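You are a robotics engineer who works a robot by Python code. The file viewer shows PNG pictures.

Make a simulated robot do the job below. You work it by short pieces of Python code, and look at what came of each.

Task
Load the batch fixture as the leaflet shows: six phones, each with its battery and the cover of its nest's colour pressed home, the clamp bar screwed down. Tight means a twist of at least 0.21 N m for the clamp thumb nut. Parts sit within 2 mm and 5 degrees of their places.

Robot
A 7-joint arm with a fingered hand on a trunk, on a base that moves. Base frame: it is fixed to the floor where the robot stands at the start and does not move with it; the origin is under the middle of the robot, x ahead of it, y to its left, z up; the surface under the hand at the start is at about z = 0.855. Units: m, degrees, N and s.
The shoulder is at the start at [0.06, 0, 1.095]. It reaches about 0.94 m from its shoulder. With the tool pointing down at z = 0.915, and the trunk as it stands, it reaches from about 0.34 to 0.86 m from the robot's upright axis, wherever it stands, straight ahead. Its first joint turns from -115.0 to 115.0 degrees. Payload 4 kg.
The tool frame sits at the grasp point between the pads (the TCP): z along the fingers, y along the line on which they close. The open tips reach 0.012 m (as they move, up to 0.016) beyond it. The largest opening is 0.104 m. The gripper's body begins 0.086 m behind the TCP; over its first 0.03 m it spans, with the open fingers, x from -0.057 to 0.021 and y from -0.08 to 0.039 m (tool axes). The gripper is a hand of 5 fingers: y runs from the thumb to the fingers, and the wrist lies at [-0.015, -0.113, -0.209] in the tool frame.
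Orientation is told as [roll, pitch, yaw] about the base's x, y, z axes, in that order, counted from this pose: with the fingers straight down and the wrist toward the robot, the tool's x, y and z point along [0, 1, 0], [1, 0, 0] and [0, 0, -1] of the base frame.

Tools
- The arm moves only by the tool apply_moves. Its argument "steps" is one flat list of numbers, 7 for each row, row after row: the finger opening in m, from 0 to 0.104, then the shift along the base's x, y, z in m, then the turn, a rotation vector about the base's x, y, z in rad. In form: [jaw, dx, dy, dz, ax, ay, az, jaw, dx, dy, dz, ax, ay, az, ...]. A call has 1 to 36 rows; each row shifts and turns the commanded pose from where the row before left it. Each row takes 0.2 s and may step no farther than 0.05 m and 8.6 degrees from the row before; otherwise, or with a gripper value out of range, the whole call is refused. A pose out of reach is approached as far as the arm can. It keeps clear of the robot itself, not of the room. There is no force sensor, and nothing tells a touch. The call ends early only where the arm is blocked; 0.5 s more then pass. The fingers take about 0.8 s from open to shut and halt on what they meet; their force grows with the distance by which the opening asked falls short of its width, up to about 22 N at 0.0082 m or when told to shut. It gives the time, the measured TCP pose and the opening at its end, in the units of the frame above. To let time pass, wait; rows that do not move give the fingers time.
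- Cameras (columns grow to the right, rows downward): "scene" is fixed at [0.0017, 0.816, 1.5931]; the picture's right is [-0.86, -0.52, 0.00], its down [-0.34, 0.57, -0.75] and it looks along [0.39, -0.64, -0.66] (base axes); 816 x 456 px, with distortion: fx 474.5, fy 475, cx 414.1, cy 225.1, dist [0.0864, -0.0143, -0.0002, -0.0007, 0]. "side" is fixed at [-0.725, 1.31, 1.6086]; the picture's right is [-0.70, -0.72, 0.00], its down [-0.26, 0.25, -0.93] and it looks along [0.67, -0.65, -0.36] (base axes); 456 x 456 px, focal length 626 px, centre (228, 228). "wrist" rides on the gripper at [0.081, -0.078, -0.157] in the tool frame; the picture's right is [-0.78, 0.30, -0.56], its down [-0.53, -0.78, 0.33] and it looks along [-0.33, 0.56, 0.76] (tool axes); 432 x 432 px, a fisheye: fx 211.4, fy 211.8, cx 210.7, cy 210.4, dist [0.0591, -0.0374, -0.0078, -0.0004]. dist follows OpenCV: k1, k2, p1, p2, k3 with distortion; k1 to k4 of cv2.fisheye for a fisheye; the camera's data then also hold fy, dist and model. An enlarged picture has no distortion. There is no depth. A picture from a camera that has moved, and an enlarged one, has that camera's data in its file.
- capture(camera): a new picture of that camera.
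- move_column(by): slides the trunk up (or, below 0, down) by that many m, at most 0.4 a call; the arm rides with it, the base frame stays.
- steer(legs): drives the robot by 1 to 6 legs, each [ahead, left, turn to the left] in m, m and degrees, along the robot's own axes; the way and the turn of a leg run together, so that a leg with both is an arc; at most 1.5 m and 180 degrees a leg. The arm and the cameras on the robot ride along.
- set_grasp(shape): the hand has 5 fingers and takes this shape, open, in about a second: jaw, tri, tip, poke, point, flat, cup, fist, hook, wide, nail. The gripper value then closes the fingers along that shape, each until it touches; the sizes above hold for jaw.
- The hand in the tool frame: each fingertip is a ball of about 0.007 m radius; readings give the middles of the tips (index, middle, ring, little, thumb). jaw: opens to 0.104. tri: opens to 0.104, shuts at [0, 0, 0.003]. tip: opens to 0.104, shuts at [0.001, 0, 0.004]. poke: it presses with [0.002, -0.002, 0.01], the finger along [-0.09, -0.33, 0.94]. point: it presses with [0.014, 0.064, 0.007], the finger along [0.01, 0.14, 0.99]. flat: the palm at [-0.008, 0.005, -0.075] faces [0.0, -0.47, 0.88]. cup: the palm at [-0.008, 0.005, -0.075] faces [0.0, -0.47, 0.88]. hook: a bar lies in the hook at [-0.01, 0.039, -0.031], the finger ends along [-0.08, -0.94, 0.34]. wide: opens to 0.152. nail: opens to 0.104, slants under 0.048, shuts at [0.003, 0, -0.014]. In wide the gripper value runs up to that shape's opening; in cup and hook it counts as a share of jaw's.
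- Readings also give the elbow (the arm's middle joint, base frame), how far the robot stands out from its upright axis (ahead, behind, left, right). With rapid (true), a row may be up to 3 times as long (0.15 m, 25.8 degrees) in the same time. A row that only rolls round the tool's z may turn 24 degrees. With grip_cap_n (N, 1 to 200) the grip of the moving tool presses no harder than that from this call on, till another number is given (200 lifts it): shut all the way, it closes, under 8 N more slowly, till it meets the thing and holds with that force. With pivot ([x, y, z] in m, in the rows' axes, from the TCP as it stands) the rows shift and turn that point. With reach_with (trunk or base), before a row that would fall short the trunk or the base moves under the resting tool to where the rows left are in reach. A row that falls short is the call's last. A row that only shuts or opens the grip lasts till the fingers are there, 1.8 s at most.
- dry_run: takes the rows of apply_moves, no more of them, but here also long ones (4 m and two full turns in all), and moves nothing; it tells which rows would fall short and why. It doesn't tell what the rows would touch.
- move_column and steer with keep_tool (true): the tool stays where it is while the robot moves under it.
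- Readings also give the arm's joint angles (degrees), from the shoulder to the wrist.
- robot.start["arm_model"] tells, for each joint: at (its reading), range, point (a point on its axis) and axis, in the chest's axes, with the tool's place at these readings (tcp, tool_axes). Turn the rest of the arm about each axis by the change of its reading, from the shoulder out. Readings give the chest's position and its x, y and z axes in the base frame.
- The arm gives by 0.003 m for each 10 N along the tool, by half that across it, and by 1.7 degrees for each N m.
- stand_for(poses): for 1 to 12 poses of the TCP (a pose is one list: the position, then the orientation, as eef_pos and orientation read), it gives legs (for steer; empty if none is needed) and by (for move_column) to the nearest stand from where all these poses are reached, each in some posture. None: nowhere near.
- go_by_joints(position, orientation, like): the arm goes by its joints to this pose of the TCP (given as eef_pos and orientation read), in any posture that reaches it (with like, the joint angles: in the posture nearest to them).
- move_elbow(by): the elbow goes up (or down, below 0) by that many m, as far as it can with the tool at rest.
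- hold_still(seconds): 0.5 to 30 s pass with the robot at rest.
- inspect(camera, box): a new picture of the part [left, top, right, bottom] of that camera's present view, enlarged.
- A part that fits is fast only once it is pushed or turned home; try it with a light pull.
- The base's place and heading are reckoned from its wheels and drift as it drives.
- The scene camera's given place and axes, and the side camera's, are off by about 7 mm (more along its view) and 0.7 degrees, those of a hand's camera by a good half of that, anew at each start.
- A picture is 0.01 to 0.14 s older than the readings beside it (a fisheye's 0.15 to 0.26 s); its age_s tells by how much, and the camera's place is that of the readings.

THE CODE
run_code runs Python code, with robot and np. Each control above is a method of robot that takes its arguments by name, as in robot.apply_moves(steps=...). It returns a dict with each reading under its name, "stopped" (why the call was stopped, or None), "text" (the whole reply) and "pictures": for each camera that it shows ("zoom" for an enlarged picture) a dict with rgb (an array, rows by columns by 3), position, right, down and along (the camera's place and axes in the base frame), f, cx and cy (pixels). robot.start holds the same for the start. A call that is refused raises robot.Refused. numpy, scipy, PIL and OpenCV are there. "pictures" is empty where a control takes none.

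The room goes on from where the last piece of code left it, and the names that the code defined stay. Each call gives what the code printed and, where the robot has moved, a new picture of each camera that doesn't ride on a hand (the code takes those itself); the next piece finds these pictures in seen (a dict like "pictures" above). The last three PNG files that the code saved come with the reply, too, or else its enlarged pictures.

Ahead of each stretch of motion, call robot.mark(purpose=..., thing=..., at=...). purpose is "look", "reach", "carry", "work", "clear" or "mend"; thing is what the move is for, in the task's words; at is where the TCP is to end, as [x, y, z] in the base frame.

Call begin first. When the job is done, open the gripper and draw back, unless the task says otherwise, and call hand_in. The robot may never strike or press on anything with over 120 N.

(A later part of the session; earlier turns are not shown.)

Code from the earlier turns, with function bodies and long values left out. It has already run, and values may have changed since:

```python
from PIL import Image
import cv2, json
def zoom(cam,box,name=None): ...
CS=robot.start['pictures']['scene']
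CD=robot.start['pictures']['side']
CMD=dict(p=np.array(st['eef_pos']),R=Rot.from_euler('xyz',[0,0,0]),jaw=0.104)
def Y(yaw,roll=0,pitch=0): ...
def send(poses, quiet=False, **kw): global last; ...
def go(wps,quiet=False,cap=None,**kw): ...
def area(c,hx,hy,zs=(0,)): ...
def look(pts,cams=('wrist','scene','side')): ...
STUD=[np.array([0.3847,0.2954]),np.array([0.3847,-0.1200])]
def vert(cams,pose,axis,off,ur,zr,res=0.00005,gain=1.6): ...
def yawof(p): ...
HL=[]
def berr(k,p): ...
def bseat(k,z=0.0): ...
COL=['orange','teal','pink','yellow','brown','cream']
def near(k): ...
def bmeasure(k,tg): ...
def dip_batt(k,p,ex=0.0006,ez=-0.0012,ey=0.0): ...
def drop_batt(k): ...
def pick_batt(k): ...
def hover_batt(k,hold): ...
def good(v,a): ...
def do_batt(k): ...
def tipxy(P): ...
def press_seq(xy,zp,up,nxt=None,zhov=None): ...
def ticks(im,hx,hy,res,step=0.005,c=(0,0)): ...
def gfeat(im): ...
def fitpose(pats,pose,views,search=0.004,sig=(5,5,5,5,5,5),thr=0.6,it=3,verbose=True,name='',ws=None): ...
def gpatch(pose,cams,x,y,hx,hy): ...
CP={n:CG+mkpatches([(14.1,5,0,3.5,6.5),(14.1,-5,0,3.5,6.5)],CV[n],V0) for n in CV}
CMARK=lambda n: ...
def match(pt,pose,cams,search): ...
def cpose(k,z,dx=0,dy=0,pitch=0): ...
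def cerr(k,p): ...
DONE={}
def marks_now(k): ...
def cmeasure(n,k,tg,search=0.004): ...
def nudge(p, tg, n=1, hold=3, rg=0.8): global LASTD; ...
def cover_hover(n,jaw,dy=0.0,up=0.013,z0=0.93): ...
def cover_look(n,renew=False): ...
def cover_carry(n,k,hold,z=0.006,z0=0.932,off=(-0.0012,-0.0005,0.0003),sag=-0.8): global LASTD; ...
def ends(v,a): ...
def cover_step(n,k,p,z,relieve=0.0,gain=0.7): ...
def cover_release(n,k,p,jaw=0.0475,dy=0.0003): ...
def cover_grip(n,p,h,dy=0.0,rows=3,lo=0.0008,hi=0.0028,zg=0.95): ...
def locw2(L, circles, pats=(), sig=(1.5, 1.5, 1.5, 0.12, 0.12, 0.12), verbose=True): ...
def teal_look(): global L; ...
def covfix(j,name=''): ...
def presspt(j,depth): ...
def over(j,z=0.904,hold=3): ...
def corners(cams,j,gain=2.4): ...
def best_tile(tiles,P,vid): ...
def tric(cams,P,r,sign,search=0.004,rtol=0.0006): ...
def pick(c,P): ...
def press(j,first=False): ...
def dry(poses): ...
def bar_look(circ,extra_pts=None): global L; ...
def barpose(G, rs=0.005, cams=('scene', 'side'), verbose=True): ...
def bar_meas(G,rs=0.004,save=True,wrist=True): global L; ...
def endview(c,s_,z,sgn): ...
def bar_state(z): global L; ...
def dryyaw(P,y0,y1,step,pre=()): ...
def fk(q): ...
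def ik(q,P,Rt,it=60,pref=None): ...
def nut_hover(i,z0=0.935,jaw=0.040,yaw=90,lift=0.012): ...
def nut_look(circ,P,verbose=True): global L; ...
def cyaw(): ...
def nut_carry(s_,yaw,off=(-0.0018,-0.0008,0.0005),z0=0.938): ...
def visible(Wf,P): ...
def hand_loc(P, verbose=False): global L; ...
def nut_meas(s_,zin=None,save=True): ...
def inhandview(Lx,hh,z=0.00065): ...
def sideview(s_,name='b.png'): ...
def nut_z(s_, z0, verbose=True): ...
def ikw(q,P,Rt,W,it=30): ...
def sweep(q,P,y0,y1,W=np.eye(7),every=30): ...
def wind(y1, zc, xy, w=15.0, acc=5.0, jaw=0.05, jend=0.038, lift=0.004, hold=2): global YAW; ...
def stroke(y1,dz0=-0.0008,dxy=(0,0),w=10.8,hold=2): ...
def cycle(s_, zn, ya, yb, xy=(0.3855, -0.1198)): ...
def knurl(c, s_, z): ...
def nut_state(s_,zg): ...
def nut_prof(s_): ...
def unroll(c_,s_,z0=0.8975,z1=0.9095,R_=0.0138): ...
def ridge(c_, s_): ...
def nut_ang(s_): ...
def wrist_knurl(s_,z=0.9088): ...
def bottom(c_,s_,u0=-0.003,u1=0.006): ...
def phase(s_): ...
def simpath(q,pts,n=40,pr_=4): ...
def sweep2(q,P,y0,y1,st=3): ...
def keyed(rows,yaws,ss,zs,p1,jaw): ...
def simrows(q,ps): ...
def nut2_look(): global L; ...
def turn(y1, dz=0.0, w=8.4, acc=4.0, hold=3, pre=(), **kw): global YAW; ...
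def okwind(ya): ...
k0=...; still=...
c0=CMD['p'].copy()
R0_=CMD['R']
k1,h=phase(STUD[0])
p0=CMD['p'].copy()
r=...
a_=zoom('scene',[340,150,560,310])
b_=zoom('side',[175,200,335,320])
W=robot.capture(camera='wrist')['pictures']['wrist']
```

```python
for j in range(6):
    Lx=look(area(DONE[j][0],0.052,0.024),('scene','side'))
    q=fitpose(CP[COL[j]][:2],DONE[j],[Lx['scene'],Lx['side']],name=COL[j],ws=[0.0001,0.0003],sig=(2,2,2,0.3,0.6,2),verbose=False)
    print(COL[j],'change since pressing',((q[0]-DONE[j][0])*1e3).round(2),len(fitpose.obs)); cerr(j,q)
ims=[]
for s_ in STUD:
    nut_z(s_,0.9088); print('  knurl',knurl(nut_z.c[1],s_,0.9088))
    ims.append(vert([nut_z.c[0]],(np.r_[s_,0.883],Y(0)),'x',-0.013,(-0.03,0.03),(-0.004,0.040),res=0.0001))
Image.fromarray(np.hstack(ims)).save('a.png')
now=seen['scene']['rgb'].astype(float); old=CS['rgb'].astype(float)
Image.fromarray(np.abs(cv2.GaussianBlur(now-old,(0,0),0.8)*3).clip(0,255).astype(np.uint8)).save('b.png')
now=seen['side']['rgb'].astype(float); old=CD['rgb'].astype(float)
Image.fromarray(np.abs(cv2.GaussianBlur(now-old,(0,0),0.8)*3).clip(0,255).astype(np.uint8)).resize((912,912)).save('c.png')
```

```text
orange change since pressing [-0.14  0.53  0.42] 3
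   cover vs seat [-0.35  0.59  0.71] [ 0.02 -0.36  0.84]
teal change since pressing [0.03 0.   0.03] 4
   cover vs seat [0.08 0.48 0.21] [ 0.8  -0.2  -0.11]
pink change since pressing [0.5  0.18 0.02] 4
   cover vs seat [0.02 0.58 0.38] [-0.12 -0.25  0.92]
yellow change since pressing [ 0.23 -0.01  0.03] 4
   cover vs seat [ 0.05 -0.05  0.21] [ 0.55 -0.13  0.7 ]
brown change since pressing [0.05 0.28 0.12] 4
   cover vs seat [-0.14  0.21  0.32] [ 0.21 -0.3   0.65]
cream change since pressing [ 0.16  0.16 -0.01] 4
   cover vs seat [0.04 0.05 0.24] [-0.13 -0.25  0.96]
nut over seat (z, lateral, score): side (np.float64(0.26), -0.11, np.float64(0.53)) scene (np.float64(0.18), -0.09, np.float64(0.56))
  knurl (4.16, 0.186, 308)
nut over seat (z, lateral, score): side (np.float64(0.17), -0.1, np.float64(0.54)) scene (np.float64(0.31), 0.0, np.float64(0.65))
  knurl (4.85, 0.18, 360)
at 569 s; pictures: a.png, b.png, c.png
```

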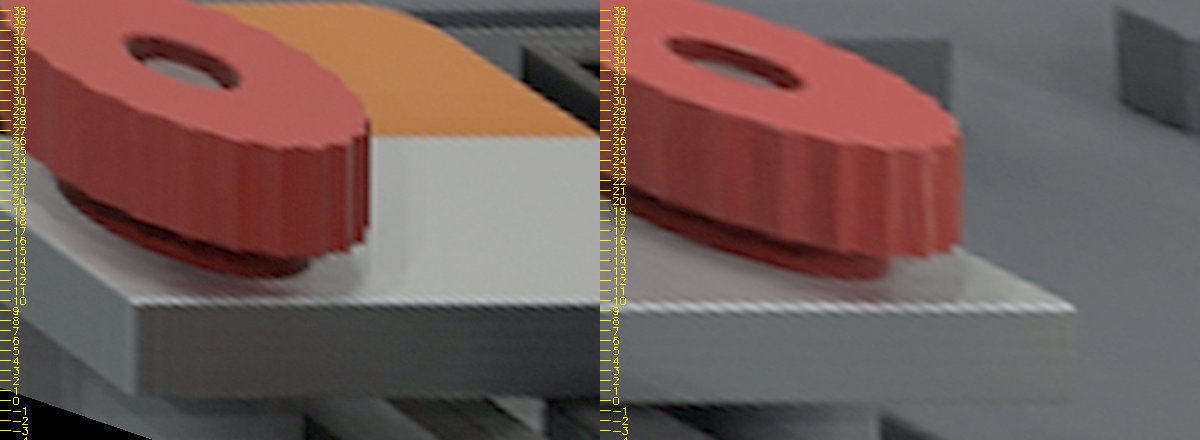

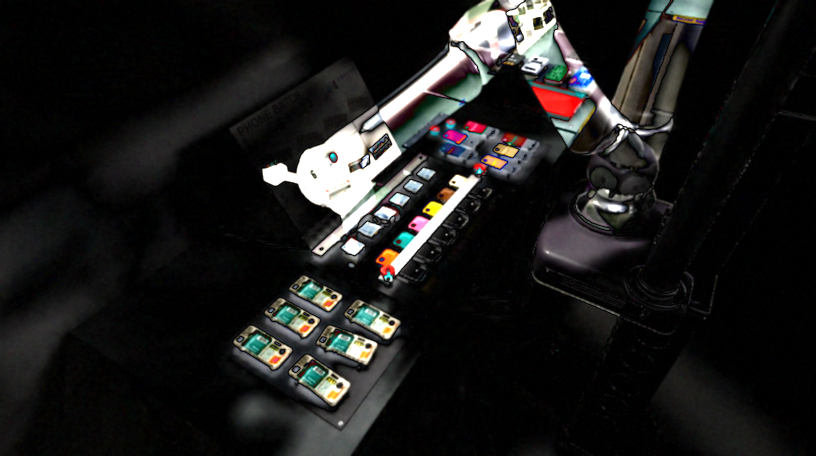

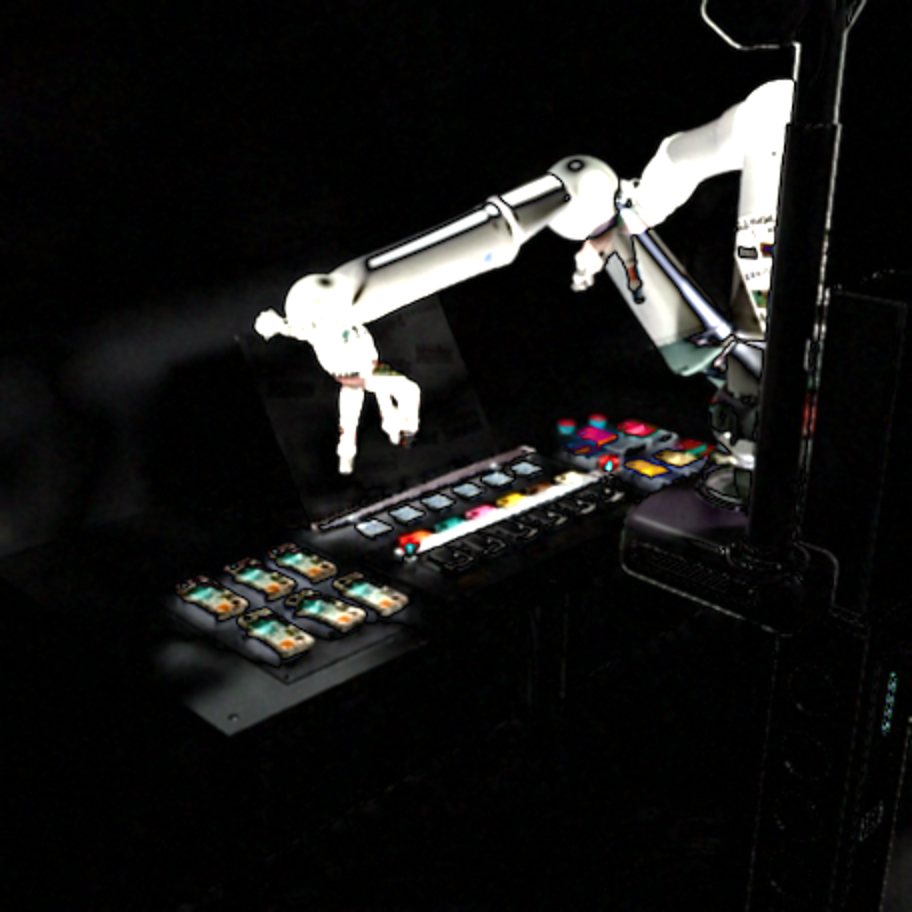

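Request:
hand_in()

```text
Handed in.
```

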